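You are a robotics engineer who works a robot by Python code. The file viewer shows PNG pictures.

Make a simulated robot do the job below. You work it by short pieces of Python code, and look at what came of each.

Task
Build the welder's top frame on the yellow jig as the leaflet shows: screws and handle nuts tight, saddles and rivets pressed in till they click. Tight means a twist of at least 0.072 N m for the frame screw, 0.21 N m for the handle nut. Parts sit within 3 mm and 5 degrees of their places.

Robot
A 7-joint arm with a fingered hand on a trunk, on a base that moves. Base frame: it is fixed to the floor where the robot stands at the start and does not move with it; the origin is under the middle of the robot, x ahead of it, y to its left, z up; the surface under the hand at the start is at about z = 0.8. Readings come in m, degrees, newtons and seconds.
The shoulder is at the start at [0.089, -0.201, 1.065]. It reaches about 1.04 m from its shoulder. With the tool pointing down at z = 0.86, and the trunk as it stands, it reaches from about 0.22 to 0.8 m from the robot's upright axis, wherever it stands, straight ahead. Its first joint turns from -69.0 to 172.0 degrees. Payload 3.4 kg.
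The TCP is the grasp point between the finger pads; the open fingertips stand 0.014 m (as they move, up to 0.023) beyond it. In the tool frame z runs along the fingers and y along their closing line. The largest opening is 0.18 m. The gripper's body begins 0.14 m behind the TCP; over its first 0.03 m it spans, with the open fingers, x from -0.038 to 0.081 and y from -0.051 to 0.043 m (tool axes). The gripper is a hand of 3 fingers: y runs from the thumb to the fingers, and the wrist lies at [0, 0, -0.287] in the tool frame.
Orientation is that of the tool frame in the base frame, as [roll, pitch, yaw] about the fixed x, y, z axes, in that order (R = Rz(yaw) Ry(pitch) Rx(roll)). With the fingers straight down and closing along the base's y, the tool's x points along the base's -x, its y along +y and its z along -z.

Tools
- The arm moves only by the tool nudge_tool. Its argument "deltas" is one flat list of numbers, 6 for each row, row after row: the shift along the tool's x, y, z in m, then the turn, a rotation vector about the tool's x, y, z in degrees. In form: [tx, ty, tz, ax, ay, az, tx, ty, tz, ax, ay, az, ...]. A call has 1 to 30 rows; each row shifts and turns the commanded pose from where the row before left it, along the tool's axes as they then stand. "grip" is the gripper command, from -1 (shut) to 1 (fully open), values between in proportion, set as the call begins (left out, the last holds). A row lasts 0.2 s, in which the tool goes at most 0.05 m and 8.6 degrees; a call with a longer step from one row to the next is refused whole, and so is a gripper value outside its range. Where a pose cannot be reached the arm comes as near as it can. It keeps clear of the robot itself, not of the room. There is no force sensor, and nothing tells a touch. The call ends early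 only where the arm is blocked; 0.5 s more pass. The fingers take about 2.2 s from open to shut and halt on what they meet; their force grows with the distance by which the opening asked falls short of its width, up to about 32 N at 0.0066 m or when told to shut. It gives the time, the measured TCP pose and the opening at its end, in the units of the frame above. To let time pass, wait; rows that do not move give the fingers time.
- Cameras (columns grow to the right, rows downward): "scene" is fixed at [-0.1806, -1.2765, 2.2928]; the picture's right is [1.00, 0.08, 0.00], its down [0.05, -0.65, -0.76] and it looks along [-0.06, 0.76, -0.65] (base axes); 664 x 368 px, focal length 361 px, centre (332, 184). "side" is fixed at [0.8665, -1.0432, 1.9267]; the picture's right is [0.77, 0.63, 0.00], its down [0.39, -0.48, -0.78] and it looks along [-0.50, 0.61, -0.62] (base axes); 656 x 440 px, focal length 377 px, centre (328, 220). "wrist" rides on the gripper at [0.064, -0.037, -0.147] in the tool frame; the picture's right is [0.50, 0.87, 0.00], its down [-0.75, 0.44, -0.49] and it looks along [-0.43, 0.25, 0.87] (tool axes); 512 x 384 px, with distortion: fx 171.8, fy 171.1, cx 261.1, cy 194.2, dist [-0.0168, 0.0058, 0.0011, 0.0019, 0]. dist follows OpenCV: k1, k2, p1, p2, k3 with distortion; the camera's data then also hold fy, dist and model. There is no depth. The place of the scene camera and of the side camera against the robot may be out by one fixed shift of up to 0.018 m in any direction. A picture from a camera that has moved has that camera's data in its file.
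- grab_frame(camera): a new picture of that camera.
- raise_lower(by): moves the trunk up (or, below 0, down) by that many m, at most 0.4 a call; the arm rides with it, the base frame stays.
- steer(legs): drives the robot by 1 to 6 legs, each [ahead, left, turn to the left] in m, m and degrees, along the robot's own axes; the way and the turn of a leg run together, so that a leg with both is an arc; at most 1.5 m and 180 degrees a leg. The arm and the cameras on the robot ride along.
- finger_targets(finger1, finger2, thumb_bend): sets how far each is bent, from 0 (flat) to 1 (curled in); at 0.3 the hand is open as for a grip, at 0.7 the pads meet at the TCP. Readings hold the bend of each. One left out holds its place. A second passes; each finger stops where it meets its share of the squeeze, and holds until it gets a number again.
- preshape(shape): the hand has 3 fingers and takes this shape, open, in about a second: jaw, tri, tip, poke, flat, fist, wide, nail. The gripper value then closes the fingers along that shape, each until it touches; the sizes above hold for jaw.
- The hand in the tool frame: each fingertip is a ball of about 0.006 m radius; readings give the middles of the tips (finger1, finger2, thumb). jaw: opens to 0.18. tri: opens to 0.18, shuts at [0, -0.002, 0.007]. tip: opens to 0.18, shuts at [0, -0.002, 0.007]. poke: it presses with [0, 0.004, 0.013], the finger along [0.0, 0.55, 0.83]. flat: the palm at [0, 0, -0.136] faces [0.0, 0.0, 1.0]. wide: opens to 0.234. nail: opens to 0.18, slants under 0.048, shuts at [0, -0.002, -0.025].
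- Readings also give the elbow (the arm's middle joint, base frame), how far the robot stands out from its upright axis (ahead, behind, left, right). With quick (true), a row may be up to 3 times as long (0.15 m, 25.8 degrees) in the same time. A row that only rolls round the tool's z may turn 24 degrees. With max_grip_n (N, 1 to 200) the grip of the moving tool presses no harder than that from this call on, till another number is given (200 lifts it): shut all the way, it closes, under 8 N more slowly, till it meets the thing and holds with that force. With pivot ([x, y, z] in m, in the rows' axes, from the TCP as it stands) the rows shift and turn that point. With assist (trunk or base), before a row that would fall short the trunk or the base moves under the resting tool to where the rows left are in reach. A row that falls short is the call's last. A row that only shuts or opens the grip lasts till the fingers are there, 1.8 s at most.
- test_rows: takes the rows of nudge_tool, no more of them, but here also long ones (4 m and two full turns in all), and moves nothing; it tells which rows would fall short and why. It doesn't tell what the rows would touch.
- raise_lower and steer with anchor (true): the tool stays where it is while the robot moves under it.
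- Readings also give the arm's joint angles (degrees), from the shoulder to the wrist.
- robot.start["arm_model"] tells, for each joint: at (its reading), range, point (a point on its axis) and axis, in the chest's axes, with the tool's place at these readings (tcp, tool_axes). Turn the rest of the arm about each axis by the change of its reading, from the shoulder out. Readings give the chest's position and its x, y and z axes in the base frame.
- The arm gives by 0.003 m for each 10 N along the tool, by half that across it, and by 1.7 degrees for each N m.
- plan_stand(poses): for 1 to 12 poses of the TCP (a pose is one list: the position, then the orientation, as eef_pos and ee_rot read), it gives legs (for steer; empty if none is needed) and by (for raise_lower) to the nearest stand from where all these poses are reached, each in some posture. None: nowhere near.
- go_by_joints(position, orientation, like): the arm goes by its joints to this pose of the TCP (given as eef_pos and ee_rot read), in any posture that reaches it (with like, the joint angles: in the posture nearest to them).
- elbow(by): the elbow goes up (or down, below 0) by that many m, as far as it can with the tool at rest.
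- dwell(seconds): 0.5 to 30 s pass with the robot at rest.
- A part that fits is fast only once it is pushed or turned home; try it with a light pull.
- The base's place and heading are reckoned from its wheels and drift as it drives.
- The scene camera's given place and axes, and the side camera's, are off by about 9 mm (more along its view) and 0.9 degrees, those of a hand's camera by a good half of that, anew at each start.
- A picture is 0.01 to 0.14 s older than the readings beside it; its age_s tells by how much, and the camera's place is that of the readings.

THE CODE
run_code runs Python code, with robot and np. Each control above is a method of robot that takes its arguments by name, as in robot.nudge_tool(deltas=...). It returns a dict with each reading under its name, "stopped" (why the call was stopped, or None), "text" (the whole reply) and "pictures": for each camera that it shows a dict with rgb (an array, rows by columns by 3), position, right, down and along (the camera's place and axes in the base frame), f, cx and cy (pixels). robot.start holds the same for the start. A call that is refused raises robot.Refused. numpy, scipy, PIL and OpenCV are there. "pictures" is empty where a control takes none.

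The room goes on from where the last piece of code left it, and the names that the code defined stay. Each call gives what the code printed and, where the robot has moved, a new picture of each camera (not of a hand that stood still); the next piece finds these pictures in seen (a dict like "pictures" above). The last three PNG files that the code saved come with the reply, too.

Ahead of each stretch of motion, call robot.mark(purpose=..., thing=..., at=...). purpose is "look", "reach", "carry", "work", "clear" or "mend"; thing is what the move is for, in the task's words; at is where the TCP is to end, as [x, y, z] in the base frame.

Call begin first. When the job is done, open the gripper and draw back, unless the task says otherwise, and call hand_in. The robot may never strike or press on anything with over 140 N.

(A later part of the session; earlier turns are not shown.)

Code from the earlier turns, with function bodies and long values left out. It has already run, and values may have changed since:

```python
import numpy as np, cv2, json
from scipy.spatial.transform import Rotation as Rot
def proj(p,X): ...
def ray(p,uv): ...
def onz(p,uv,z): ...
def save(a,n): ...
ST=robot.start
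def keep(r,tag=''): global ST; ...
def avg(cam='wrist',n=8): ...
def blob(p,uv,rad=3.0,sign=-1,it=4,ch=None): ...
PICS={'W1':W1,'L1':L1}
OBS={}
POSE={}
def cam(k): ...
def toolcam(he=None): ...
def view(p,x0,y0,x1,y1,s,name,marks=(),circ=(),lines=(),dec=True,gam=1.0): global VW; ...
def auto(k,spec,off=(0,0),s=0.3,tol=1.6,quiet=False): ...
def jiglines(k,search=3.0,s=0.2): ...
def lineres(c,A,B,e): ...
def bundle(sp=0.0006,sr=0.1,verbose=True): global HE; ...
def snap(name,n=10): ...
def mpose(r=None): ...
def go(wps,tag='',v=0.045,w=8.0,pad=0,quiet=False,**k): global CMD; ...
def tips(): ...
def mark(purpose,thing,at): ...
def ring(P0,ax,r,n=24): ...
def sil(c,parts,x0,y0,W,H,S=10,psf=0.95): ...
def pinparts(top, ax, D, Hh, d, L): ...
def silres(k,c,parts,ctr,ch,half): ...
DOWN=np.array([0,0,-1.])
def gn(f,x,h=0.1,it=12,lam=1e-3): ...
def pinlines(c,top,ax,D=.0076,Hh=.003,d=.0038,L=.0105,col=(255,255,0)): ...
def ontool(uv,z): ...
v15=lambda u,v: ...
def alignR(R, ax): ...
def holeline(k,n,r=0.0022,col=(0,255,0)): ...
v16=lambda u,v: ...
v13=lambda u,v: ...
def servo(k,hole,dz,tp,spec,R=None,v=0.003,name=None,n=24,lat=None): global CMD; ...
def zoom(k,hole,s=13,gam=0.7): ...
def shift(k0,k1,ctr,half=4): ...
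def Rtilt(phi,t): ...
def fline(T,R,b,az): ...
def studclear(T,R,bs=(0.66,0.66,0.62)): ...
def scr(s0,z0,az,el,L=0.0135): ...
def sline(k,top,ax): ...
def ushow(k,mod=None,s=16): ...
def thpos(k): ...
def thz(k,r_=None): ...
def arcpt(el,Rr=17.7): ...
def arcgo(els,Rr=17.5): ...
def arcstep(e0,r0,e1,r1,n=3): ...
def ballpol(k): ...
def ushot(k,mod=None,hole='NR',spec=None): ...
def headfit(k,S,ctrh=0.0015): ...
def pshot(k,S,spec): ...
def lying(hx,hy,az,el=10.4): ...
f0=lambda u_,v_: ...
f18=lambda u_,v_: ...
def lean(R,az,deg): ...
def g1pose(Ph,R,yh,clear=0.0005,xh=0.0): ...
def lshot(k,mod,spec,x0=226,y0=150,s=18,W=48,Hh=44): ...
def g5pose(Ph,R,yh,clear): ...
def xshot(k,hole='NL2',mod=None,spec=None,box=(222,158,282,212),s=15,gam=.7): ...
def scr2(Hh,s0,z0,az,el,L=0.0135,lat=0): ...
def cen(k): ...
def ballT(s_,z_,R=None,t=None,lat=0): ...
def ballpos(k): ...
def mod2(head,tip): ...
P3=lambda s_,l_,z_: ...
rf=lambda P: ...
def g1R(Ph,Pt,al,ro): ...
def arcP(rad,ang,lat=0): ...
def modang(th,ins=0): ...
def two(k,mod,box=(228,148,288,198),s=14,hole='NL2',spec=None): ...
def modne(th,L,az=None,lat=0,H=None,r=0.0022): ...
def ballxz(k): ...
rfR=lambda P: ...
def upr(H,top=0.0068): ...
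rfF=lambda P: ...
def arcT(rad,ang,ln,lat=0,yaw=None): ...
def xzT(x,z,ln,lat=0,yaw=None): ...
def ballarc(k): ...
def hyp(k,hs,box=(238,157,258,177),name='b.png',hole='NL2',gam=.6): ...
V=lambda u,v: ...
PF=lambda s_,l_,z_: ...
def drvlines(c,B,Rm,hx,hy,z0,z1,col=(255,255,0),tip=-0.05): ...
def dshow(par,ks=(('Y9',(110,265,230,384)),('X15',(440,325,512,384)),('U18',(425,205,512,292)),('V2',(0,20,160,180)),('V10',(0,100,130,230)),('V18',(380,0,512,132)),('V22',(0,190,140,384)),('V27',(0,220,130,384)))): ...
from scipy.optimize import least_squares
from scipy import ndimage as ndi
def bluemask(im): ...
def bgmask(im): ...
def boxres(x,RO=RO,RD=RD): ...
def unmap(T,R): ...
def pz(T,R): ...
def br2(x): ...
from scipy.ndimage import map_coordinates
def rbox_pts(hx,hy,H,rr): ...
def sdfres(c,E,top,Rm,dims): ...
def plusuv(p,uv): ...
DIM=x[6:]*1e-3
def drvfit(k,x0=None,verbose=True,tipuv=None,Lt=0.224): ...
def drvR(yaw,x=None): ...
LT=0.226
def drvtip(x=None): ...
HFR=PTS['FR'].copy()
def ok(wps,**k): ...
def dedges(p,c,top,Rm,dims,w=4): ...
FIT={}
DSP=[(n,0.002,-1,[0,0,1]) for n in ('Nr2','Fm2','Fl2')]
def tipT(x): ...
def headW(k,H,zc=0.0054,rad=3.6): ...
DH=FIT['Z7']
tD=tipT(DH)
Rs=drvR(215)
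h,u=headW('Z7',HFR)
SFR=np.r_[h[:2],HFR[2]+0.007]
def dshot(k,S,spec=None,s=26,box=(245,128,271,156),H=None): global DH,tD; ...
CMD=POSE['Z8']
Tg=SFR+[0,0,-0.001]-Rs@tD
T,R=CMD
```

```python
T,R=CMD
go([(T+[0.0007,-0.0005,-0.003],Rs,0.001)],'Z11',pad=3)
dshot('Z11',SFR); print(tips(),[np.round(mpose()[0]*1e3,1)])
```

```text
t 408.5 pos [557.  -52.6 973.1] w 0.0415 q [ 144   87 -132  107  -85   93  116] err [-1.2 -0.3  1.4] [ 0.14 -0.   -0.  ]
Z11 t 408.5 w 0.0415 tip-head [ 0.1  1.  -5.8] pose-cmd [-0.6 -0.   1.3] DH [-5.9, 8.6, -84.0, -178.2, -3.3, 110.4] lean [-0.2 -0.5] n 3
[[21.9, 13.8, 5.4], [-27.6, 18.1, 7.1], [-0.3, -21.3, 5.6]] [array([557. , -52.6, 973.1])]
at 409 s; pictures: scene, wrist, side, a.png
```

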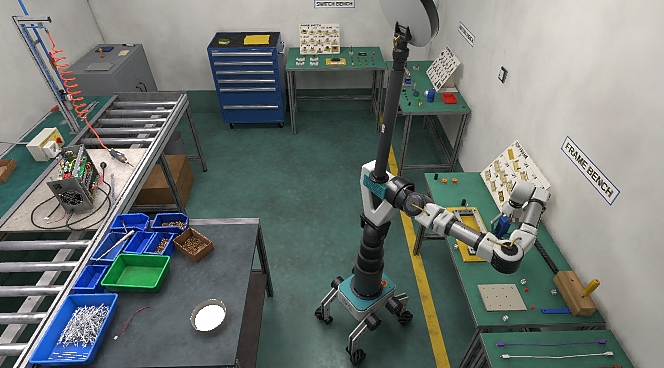

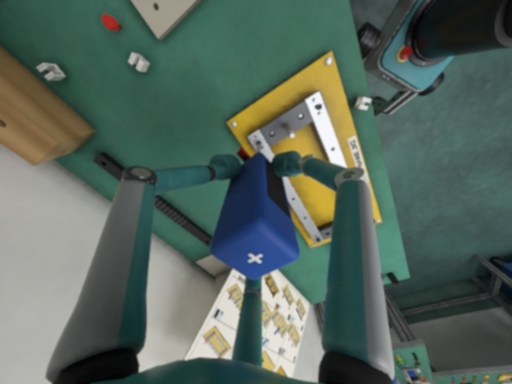

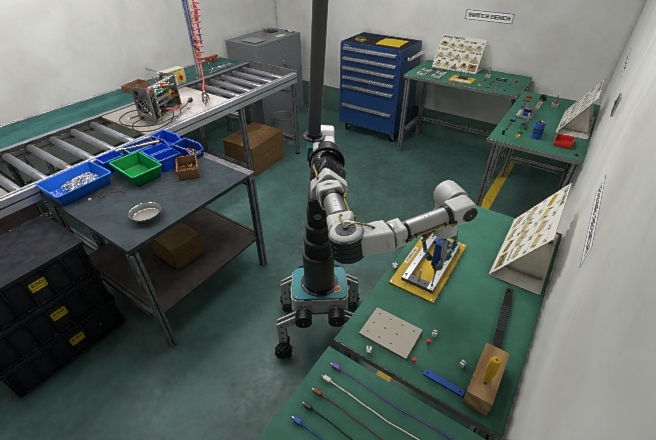

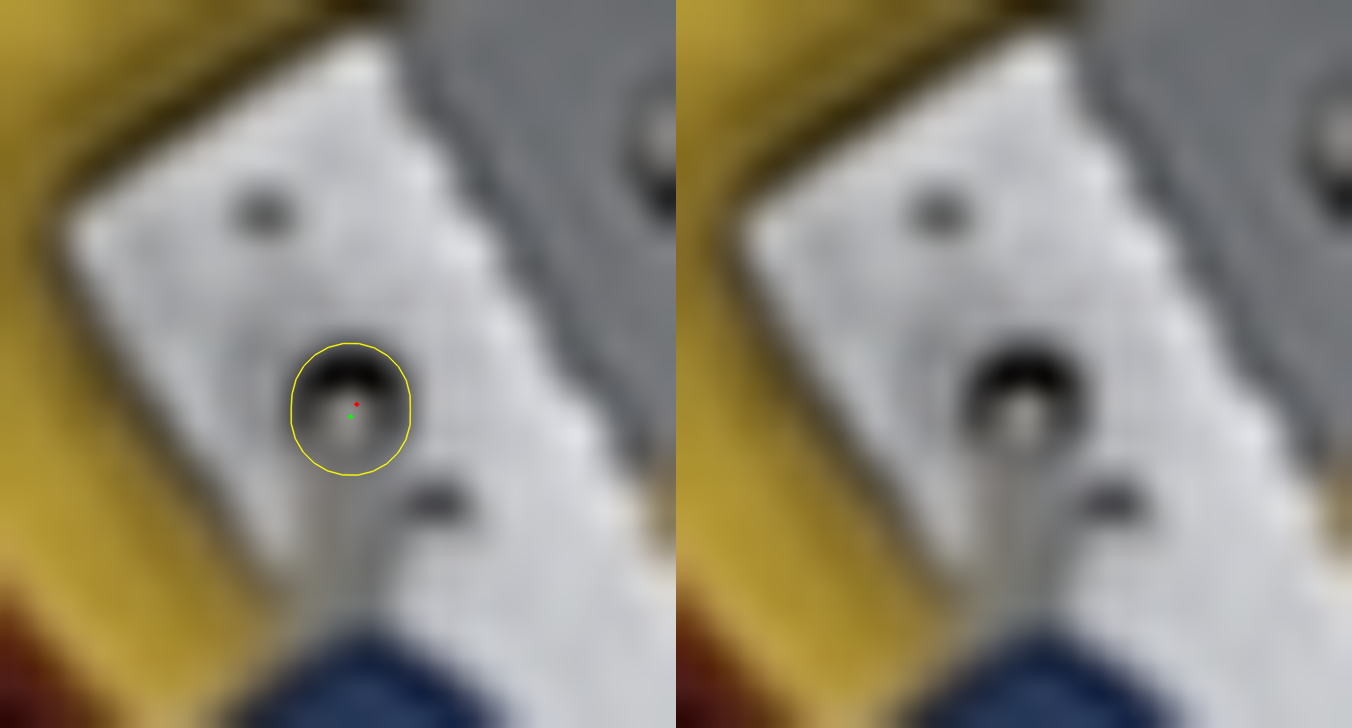

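```python
def watch(n=4,rows=2):
    out=[]
    for i in range(n):
        r=keep(robot.nudge_tool(deltas=[0]*(6*rows)),'w'); T,R=mpose(); out.append((r['time'],round((T-CMD[0])[2]*1e3,1),round(float(np.degrees(Rot.from_matrix(R@CMD[1].T).as_rotvec()[2])),2)))
    print(out)
T,R=CMD
go([(T+[0,0,-0.003],Rs,0.001)],'Z12'); watch(3,2)
dshot('Z12',SFR); print(tips(),[np.round(mpose()[0]*1e3,1)])
```

```text
t 409.8 pos [557.1 -51.8 972.6] w 0.0422 q [ 143   87 -132  107  -85   93  116] err [-1.1  0.5  3.9] [-0.02 -0.12 -0.02]
[(410.8, np.float64(3.8), -0.02), (411.9, np.float64(3.5), -0.02), (413.0, np.float64(2.7), -0.02)]
Z12 t 413.0 w 0.0424 tip-head [ 0.3  1.5 -7. ] pose-cmd [-1.2  0.4  2.6] DH [-5.5, 9.0, -84.5, -178.4, -3.2, 110.1] lean [-0.5 -0.4] n 3
[[21.9, 13.8, 5.4], [-28.6, 19.4, 6.9], [0.0, -19.5, 5.3]] [array([557.5, -52. , 971.4])]
at 414 s; pictures: scene, wrist, side, a.png
```

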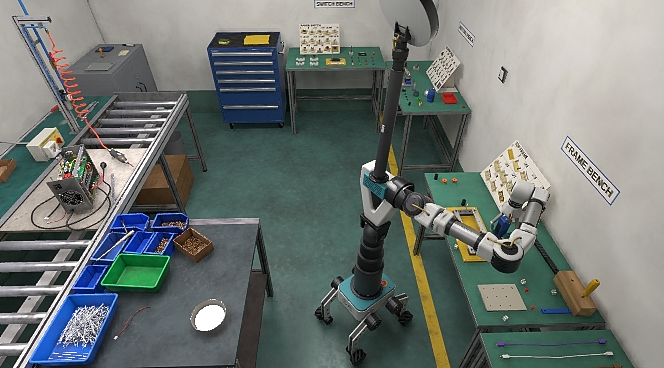

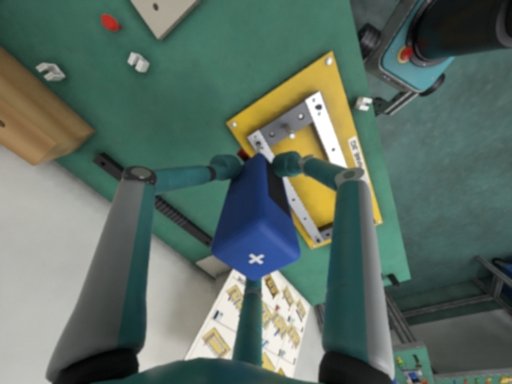

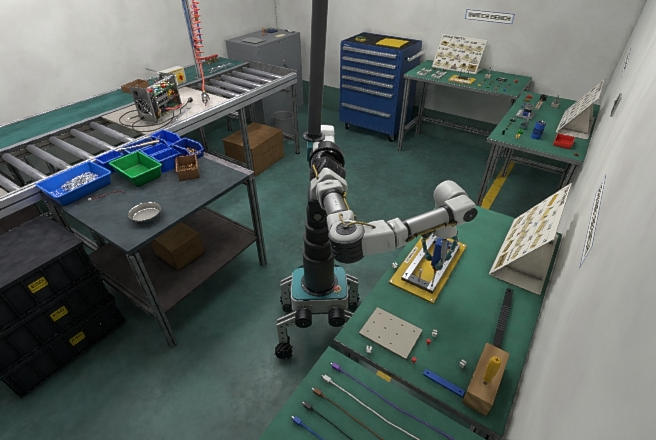

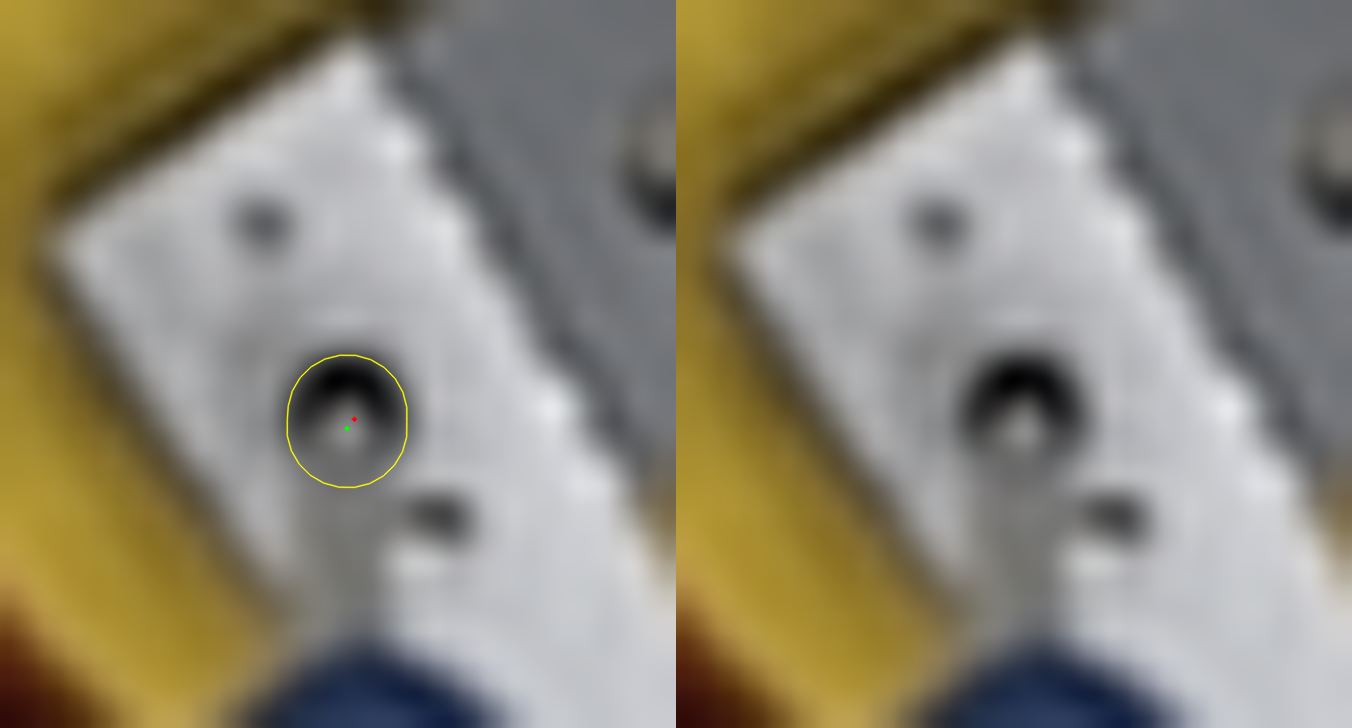

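```python
def watch(n=4,rows=2):
    out=[]
    for i in range(n):
        r=keep(robot.nudge_tool(deltas=[0]*(6*rows)),'w'); T,R=mpose(); out.append((r['time'],float(round(T[2]*1e3,1)),float(round((T-CMD[0])[2]*1e3,1)),round(float(np.degrees(Rot.from_matrix(R@CMD[1].T).as_rotvec()[2])),2)))
    print(out)
T,R=CMD
go([(T+[0,0,-0.0025],Rs,0.0003)],'Z13'); watch(2,3)
dshot('Z13',SFR); print(tips(),[np.round(mpose()[0]*1e3,1)])
sdm=np.array([robot.grab_frame(camera='wrist')['pictures']['wrist']['rgb'][138:156,250:266].astype(float) for i in range(12)]).std(0).mean(-1); print(np.round(sdm).astype(int))
```

```text
t 418.0 pos [558.7 -52.8 970.1] w 0.0425 q [ 143   87 -132  107  -85   92  116] err [ 0.5 -0.5  3.9] [-0.02 -0.12 -0.02]
[(419.3, 969.6, 3.4, -0.02), (420.6, 969.3, 3.1, -0.02)]
Z13 t 420.6 w 0.042 tip-head [ 0.4  1.6 -9.2] pose-cmd [-1.3  0.2  2.8] DH [-5.3, 8.9, -84.6, -178.6, -3.1, 110.0] lean [-0.6 -0.5] n 3
[[20.6, 14.0, 5.6], [-29.2, 18.0, 6.5], [0.0, -19.5, 5.3]] [array([556.3, -52.6, 969.3])]
[[ 8  9  9  9  8  8  9 10 10 10 10 10 10  8  6  6]
 [ 9  9  9  9  8  8  9  9 10 10 10 10 11  9  8  7]
 [ 8  9  9  9  8  8  9  9  9  9 10 10 10 10  9  7]
 [ 8  9  8  8  8  8  8  8  7  8  9 10 10 10 10  7]
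 [ 8  8  8  8  8  8  6  5  5  6  8 10 10 11 10  9]
 [ 7  8  9  8  8  7  5  4  4  4  7  9 10 11 11 10]
 [ 6  7  8  8  8  7  5  6  6  5  6  8 10 10 10 11]
 [ 5  6  8  8  8  7  6  6  6  5  6  8 10 11 11 11]
 [ 5  5  7  8  8  8  7  7  6  6  8  9  9 10 11 11]
 [ 6  5  6  7  9  9  8  7  6  6  7  8  9 10 11 11]
 [ 5  5  6  7  8  9  8  7  6  6  6  6  7  9 10 11]
 [ 6  5  5  6  7  8  7  7  6  5  6  7  7  9 10 11]
 [ 6  6  5  6  6  7  7  7  6  6  7  8  9 10 10 11]
 [ 6  6  6  6  6  7  7  6  6  6  7  9 10 10 10 10]
 [ 6  6  6  6  6  6  6  6  6  5  7  9 10 10 10 11]
 [ 6  7  6  6  6  6  5  5  4  4  5  7  8  9 10 10]
 [ 7  6  6  6  6  5  4  4  4  3  4  5  6  8  9 10]
 [ 6  6  7  6  5  4  3  3  3  3  3  4  4  5  7  9]]
at 426 s; pictures: scene, wrist, side, a.png
```

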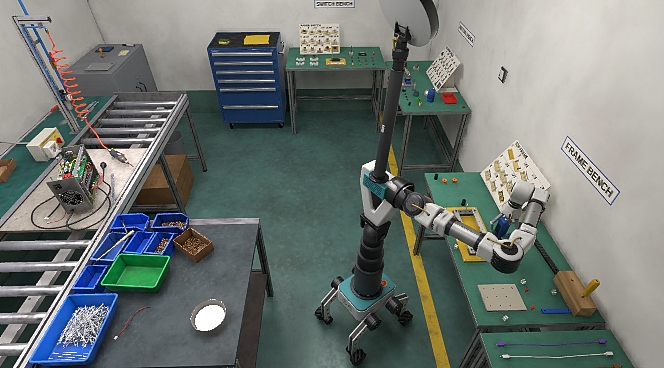

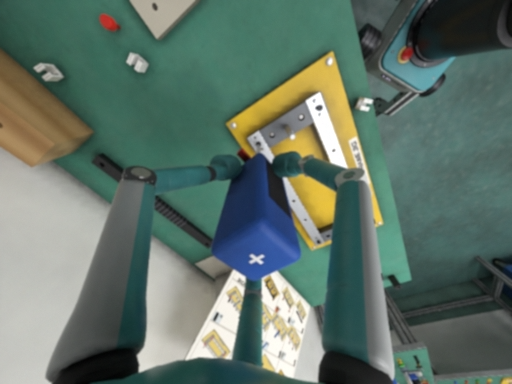

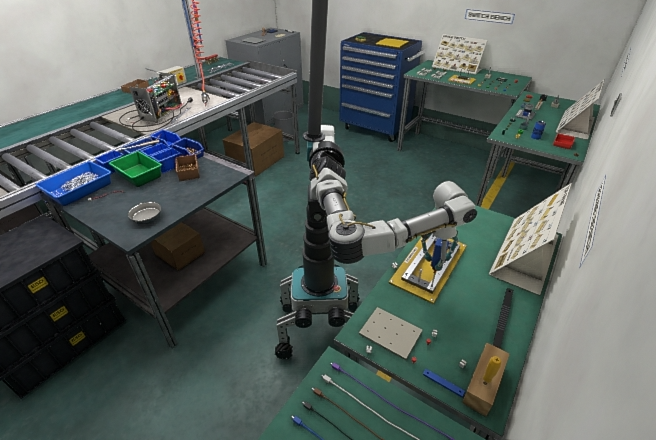

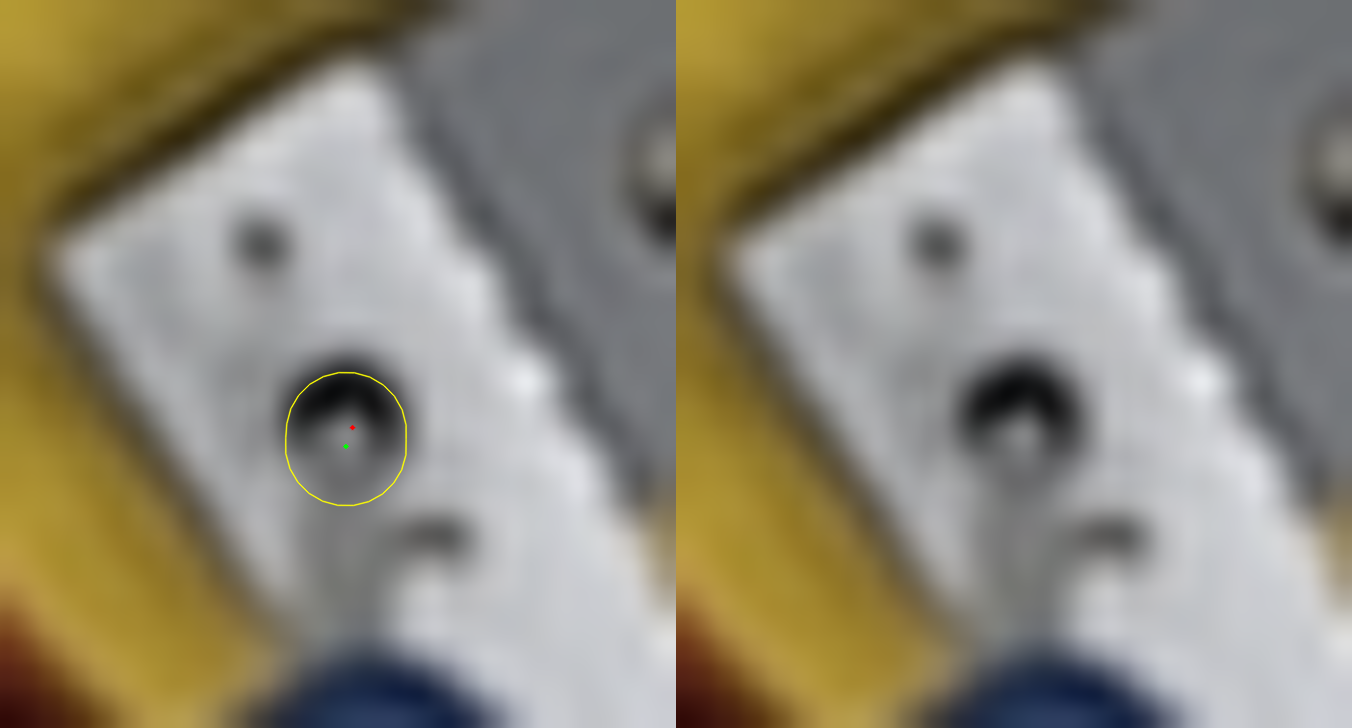

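```python
f=robot.grab_frame(camera='wrist'); print({k:f[k] for k in f if k not in('pictures','text')})
T,R=CMD
go([(T+[0,0,-0.0012],Rs,0.0006)],'Z14'); watch(3,3)
dshot('Z14',SFR-[0,0,.004]); print(tips(),[np.round(mpose()[0]*1e3,1)])
```

```text
{'stopped': None, 'taken': ''}
t 427.2 pos [557.8 -52.4 967.6] w 0.0426 q [ 143   87 -132  107  -85   92  116] err [-0.4 -0.1  2.6] [-0.08 -0.03 -0.02]
[(428.4, 967.6, 2.6, -0.02), (429.7, 967.6, 2.6, -0.02), (430.9, 967.6, 2.6, -0.01)]
Z14 t 430.9 w 0.0425 tip-head [ 0.2  1.3 -7.3] pose-cmd [-1.  -0.3  2. ] DH [-5.5, 8.8, -84.6, -178.4, -3.0, 109.7] lean [-0.4 -0.6] n 3
[[20.6, 13.3, 5.6], [-29.3, 19.0, 6.1], [-0.4, -20.2, 5.3]] [array([557. , -53.4, 967.6])]
at 431 s; pictures: scene, wrist, side, a.png
```

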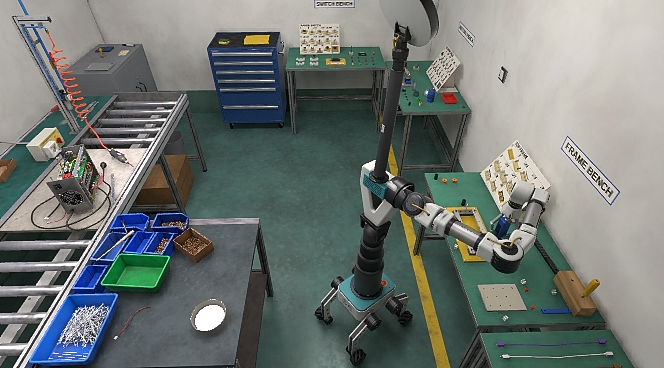

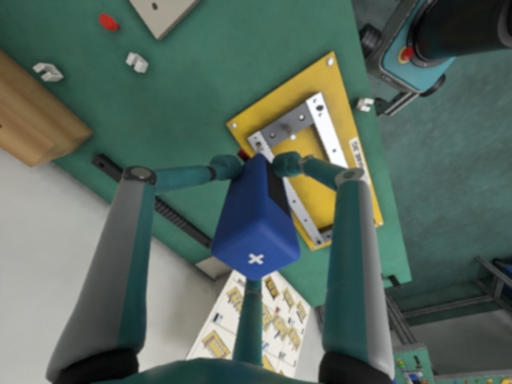

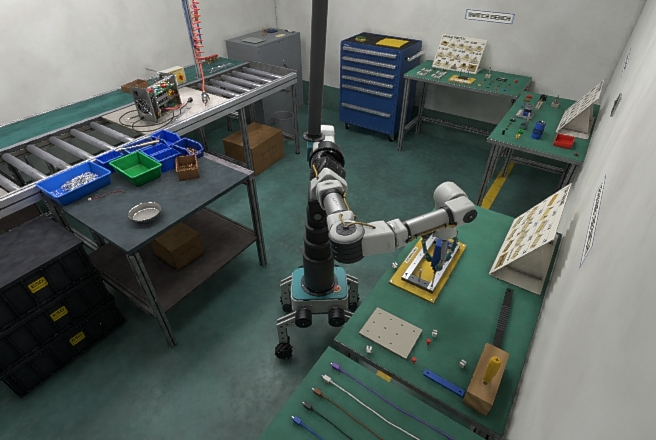

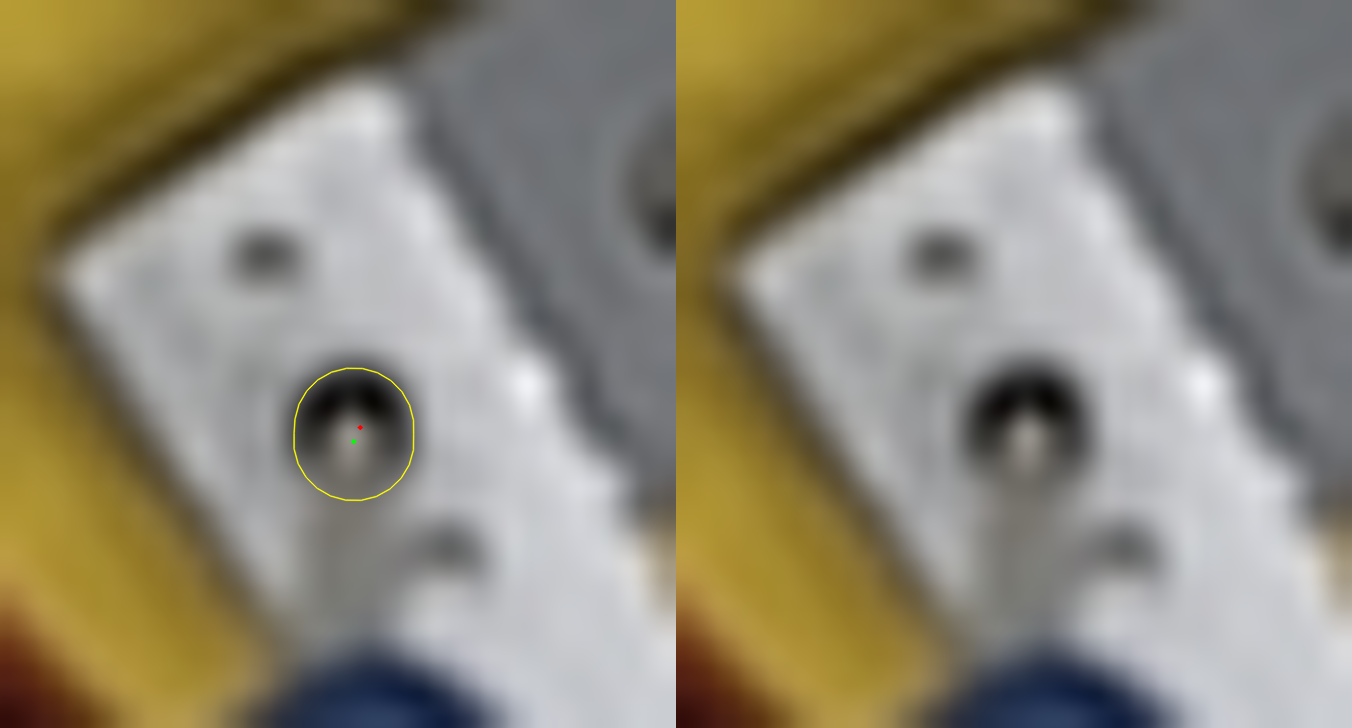

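```python
T,R=CMD
mark('work','frame screw',T+[0,0,-0.002])
go([(T+[0,0,-0.002],R)],'p',v=0.002)
watch(5,2)
dshot('Z15',SFR)
```

```text
t 431.8 pos [558.  -51.3 967.1] w 0.0425 q [ 142   87 -132  107  -85   92  116] err [-0.2  1.   4.1] [-0.08 -0.04  0.08]
[(432.9, 966.9, 3.9, 0.48), (434.0, 966.7, 3.7, 0.07), (435.0, 964.3, 1.3, -0.03), (436.1, 961.8, -1.2, -0.27), (437.3, 963.6, 0.6, -0.22)]
Z15 t 437.3 w 0.0281 tip-head [-25.8  12.1 -11.3] pose-cmd [-0.5  0.7  0.2] DH [-4.3, 4.8, -86.6, -172.3, 2.2, 111.1] lean [ 6.6 -4.1] n 0
at 437 s; pictures: scene, wrist, side, a.png
```

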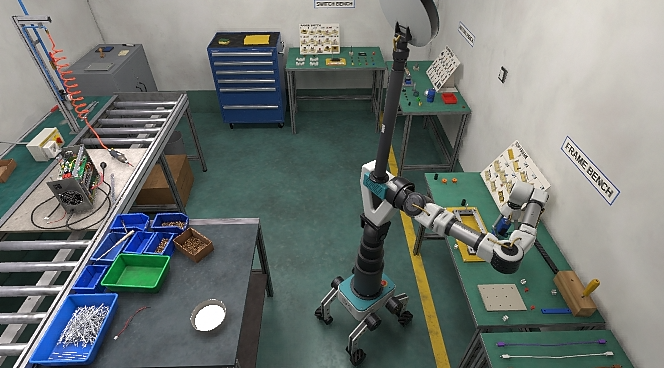

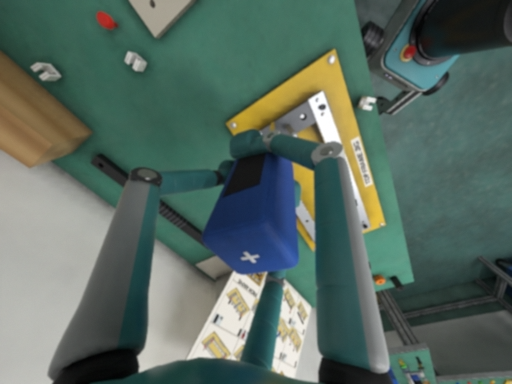

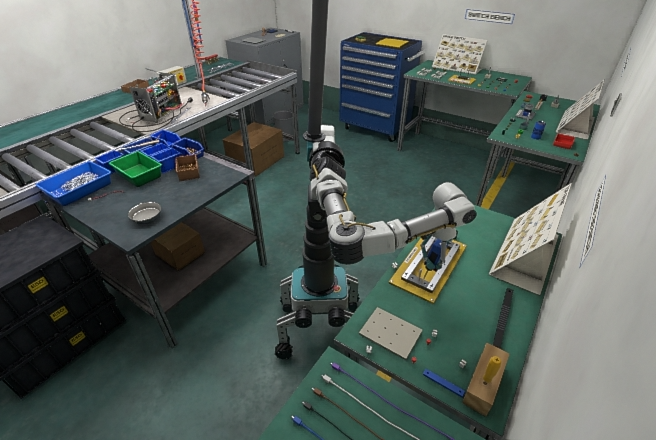

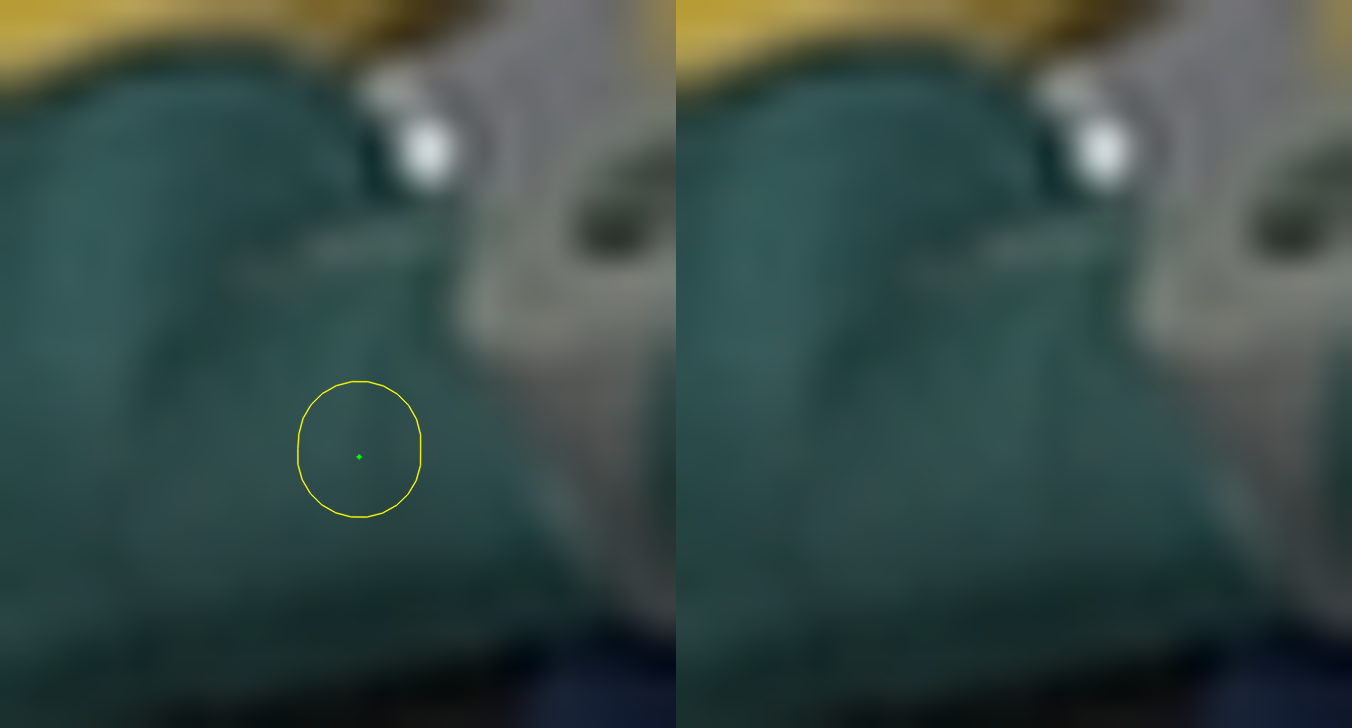

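```python
print(ST['text'])
k='Z15'
a=view(PICS[k],170,70,360,320,4,None,gam=.8)
b=view(PICS['Z14'],170,70,360,320,4,None,gam=.8)
save(np.hstack([a,b]),'a.png')
sd=avg('side',16); sc=avg('scene',16)
save(np.hstack([view(sd,385,195,485,310,7,None),view(sc,450,170,550,285,7,None)]),'b.png')
```

```text
time: 437.3
eef_pos: [0.5581, -0.0585, 0.9634]
ee_rot: [177.6, 3.3, -145.4]
gripper_width: 0.0281
shape: jaw
bend: [0.72, 0.73, 0.64]
fingertips: [[0.02, -0.027, -0.0056], [0.0176, 0.0281, -0.0047], [-0.0004, -0.0113, 0.0026]]
joint angles: [142.4, 87.2, -131.9, 107.1, -85.8, 91.7, 116.6]
elbow: [0.4012, -0.3991, 1.2172]
joints allow a turn about the tool's z of: [50.0, -280.0]
trunk travel left (down, up): [-0.306, 0.237]
robot x, y, heading: [-0.0472, -0.0225, 42.2]
stands out: [0.478, 0.285, 0.254, 0.659]
chest position: [-0.0268, -0.0116, 1.1991]
chest axes: [[0.7415, 0.6673, -0.0696], [-0.6685, 0.7436, 0.0067], [0.0562, 0.0415, 0.9976]]
at 437 s; pictures: a.png, b.png
```

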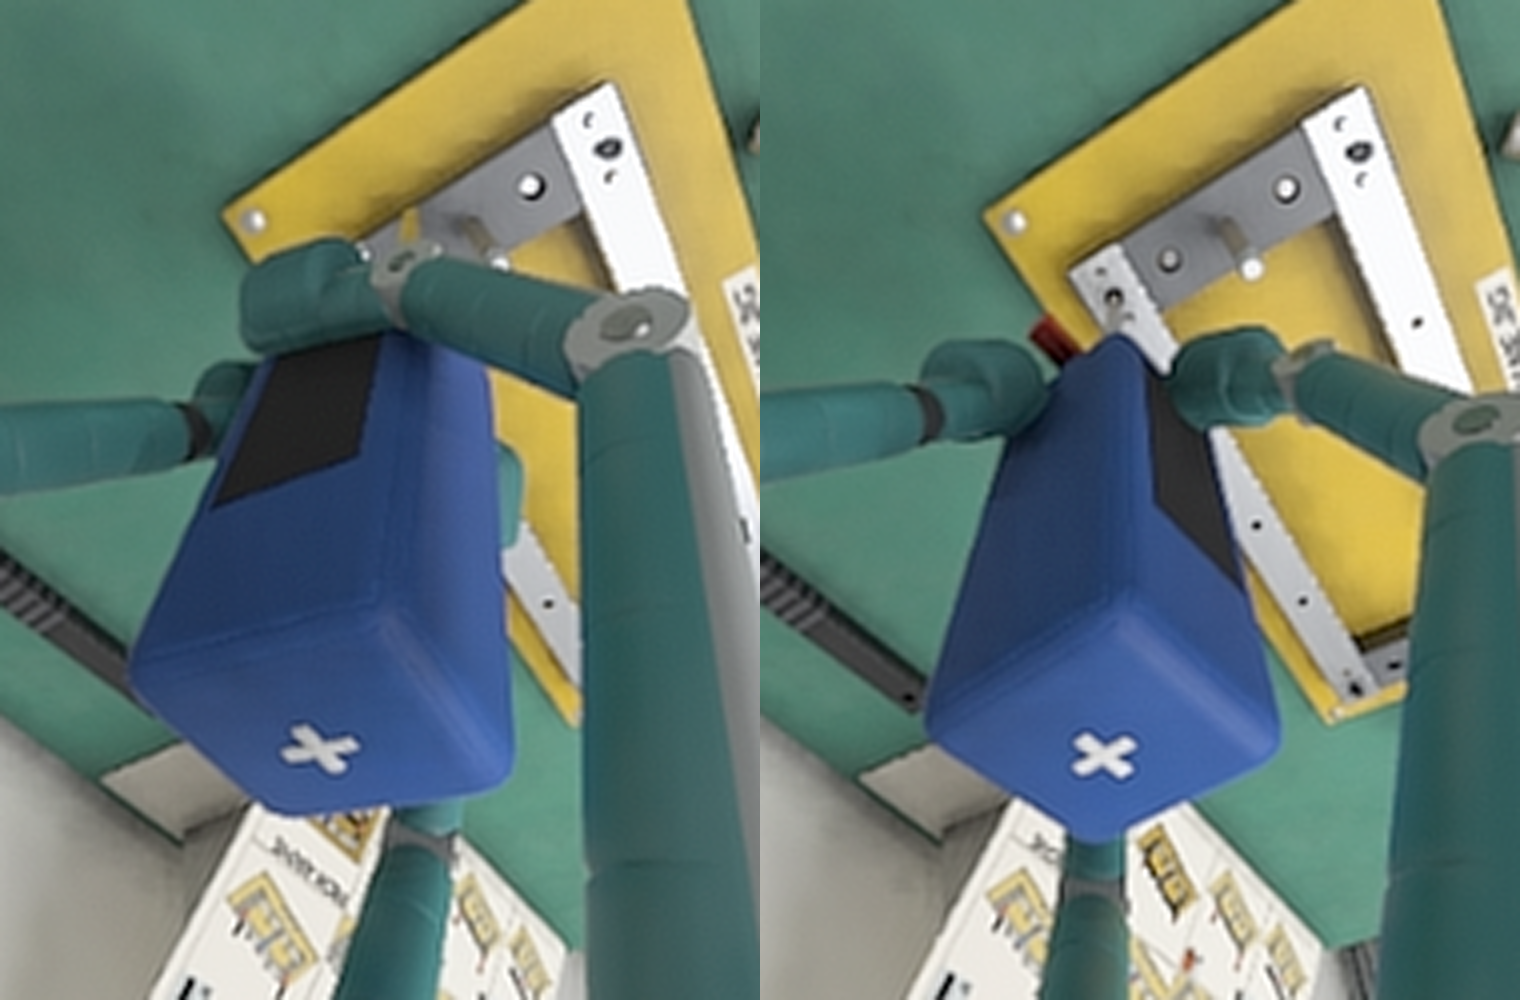

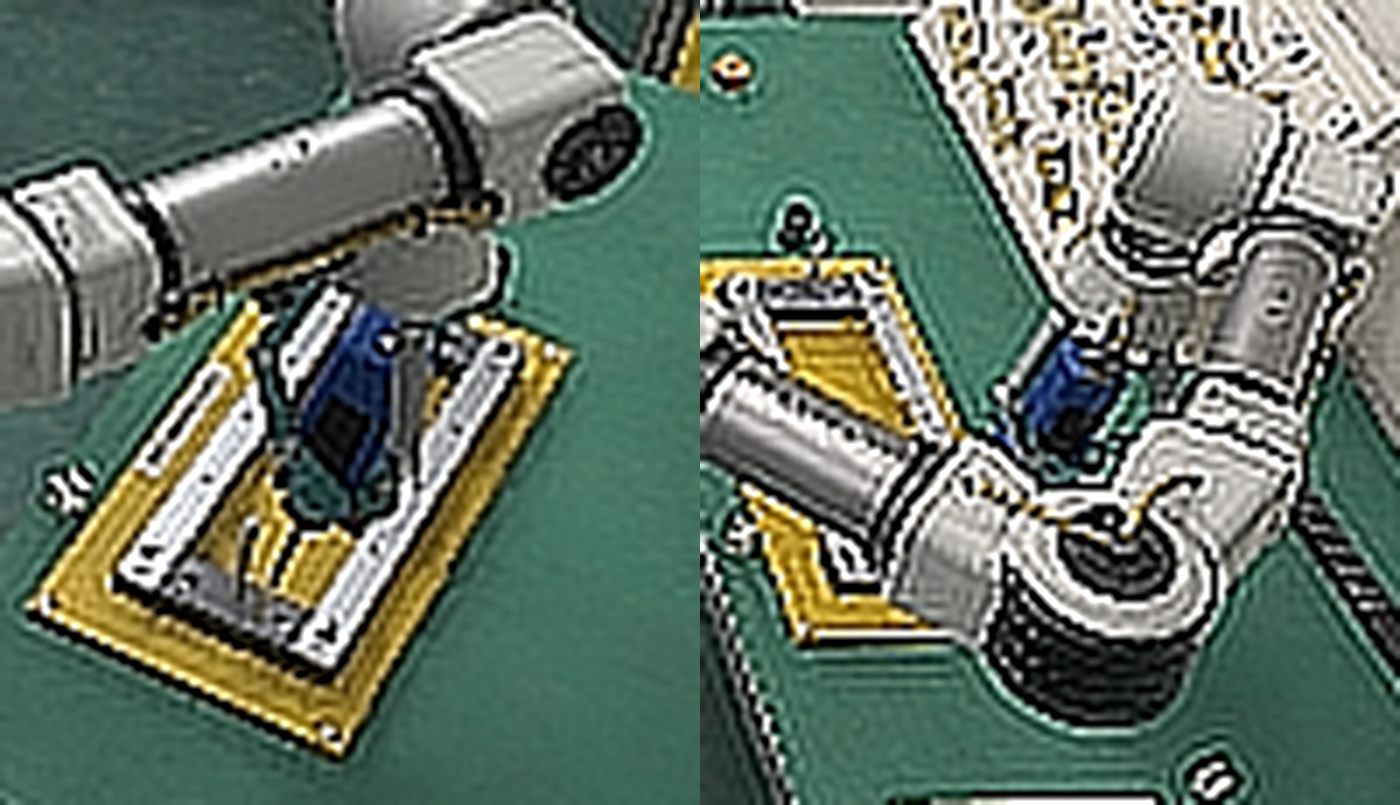

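```python
k='Z15'; c=toolcam()
def wire(x,dims=DIM,L=None):
    hx,hy,H,rr=dims; Rm=Rot.from_euler('xyz',x[3:6],degrees=True).as_matrix(); top=np.array(x[:3])*1e-3
    e=rr*0.3; out=[]
    sq=np.array([[hx-e,hy-e],[-hx+e,hy-e],[-hx+e,-hy+e],[hx-e,-hy+e],[hx-e,hy-e]])
    for z in (-e,-H+e):
        P=np.vstack([np.linspace(np.r_[sq[i],z],np.r_[sq[i+1],z],6) for i in range(4)]); out.append(top+P@Rm.T)
    for i in range(4): out.append(top+np.linspace(np.r_[sq[i],-e],np.r_[sq[i],-H+e],6)@Rm.T)
    out.append(top+np.linspace([0,0,-H],[0,0,-LT],6)@Rm.T)
    return out
a=view(PICS[k],190,110,330,290,6,None,gam=.7)
b=view(PICS['Z14'],190,110,330,290,6,None,gam=.7,lines=[(proj(c,w),(255,255,0)) for w in wire(FIT['Z14'])])
save(np.hstack([a,b]),'a.png')
x=FIT['Z14']; print([np.round(proj(c,w[0]),1) for w in wire(x)[2:6]])
save(view(sd,410,240,455,300,18,None),'b.png')
```

```text
[array([301. , 257.6]), array([258.4, 220.4]), array([208.9, 252.9]), array([253.4, 281.4])]
at 437 s; pictures: a.png, b.png
```

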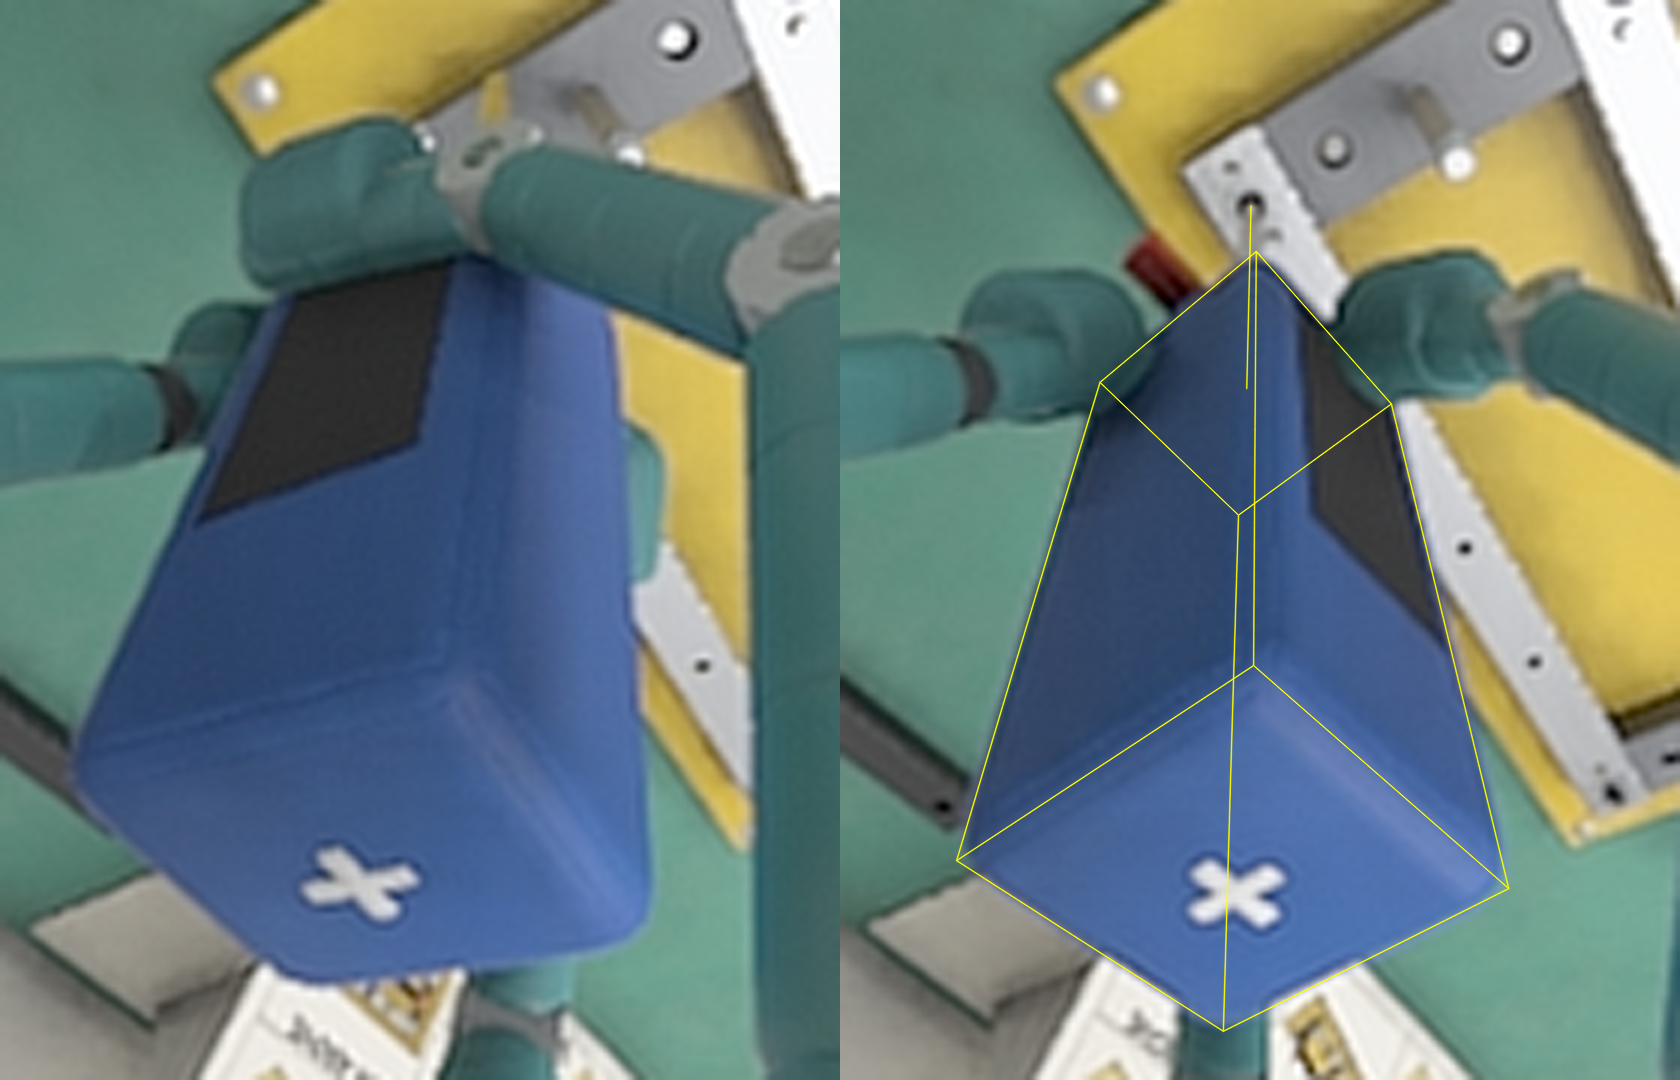

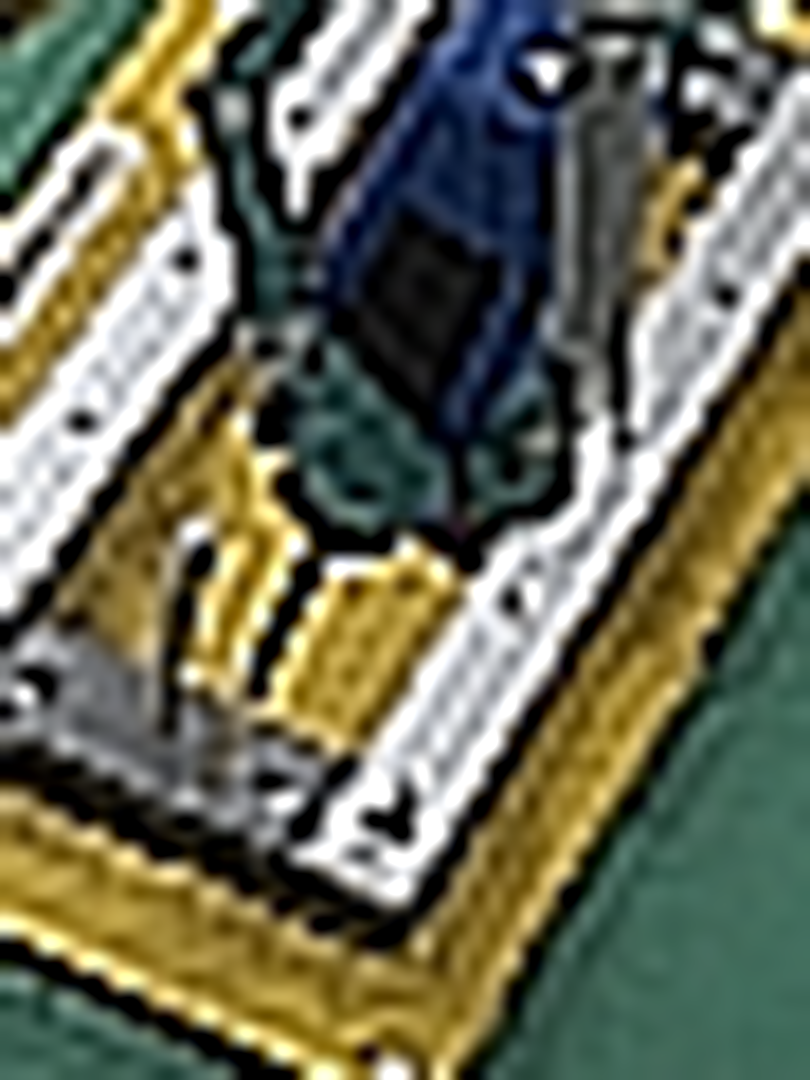

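```python
k='Z15'
V=lambda u,v:np.array([190+(u+.5)/6-.5,110+(v+.5)/6-.5])
obs=np.array([V(460,665),V(68,765),V(285,990),V(655,935)])
def f0(x):
    w=wire(x); r=[(proj(c,w[2+i][0])-obs[i])*.5 for i in range(4)]
    r.append(proj(c,x[:3]*1e-3)-V(360,886)); r.append(proj(c,w[6][-1])-V(497,75))
    return np.concatenate(r)
best=min((least_squares(f0,np.r_[-5,8,-85,180,0,y]) for y in range(0,360,45)),key=lambda f:f.cost); x=best.x; print(np.round(x,1),np.round(best.fun,1))
def dedges2(p,c,top,Rm,dims,w=4,excl=None):
    im=p['f32']; uv=proj(c,top+rbox_pts(*dims)@Rm.T).astype(np.float32)
    h=cv2.convexHull(uv)[:,0]; h=np.vstack([h,h[:1]]); s=np.r_[0,np.cumsum(np.linalg.norm(np.diff(h,axis=0),axis=1))]; ss=np.arange(0,s[-1],2.0)
    P=np.c_[np.interp(ss,s,h[:,0]),np.interp(ss,s,h[:,1])]; t=np.roll(P,-1,0)-np.roll(P,1,0); n=np.c_[t[:,1],-t[:,0]]; n/=np.linalg.norm(n,axis=1,keepdims=True); n*=np.sign(((P-P.mean(0))*n).sum(1))[:,None]
    out=[]; o=np.arange(-w-2,w+2.01,.25)
    for a,b in zip(P,n):
        if excl is not None and excl(a): continue
        q=a+o[:,None]*b; col=np.stack([map_coordinates(im[...,i],[q[:,1],q[:,0]],order=1) for i in range(3)],1); ci,co=col[:3].mean(0),col[-3:].mean(0)
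        if not((ci[2]>ci[0]*1.5 and ci[2]>ci[1]*1.3) or ci.max()<60): continue
        L=col@[.3,.6,.1]
        if L[-3:].mean()-L[:3].mean()<35 or np.ptp(L[-6:])>20: continue
        g=np.gradient(ndi.gaussian_filter1d(L,2)); i=np.argmax(g[4:-4])+4
        ww=np.clip(g[max(i-6,0):i+7],0,None)**2; out.append(a+b*(o[max(i-6,0):i+7]*ww).sum()/ww.sum())
    return np.array(out)
def drvfit2(k,x0,excl=None,tipuv=None,verbose=True):
    p=PICS[k]; c=toolcam(); x=np.array(x0,float)
    for it in range(3):
        Rm=Rot.from_euler('xyz',x[3:6],degrees=True).as_matrix(); Ee=dedges2(p,c,x[:3]*1e-3,Rm,DIM,w=4 if it==0 else 2,excl=excl); E=(np.array([ray(c,e) for e in Ee]),)
        pu=plusuv(p,proj(c,x[:3]*1e-3))
        def fr(x):
            Rm=Rot.from_euler('xyz',x[3:6],degrees=True).as_matrix(); r=[sdfres(c,E,x[:3]*1e-3,Rm,DIM),(proj(c,x[:3]*1e-3)-pu)*2]
            if tipuv is not None: r.append((proj(c,x[:3]*1e-3-Rm[:,2]*LT)-tipuv)*np.array([5,1.5]))
            return np.concatenate(r)
        f=least_squares(fr,x,loss='soft_l1',f_scale=.5); x=f.x
    Rm=Rot.from_euler('xyz',x[3:6],degrees=True).as_matrix()
    if verbose: print(k,np.round(x,1).tolist(),len(Ee),np.round(np.percentile(np.abs(f.fun),[50,90]),2),'axis',np.round(-Rm[:,2],4),'tip',np.round(x[:3]-Rm[:,2]*LT*1e3,1),np.round(proj(c,x[:3]*1e-3-Rm[:,2]*LT),2))
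    return x,Ee
x,Ee=drvfit2(k,x,excl=lambda a:a[1]<162)
a=view(PICS[k],190,110,330,290,6,None,gam=.7,lines=[(proj(c,w),(255,255,0)) for w in wire(x)],marks=[(e,(255,0,0)) for e in Ee])
b=view(PICS[k],255,110,295,161,21,None,gam=.9)
save(np.hstack([a[:1071],b]),'a.png')
T,R=mpose(); print('tip world',np.round((T+R@drvtip(x))*1e3,1),'axis',np.round(-R@Rot.from_euler('xyz',x[3:6],degrees=True).as_matrix()[:,2],3))
XS=x.copy()
```

```text
[  1.4   1.9 -91.5 186.3   9.5  34.2] [ 0.7  0.4 -1.   1.1  0.6  0.1 -0.4  0.3 -0.  -1.   0.2  0.1]
Z15 [0.4, 2.3, -91.1, 187.7, 10.4, 33.3] 77 [0.19 0.89] axis [ 0.2235 -0.0138  0.9746] tip [ 51.   -0.8 129.1] [272.65 118.2 ]
tip world [519.9 -72.9 831.7] axis [-0.152 -0.072 -0.986]
at 437 s; pictures: a.png
```

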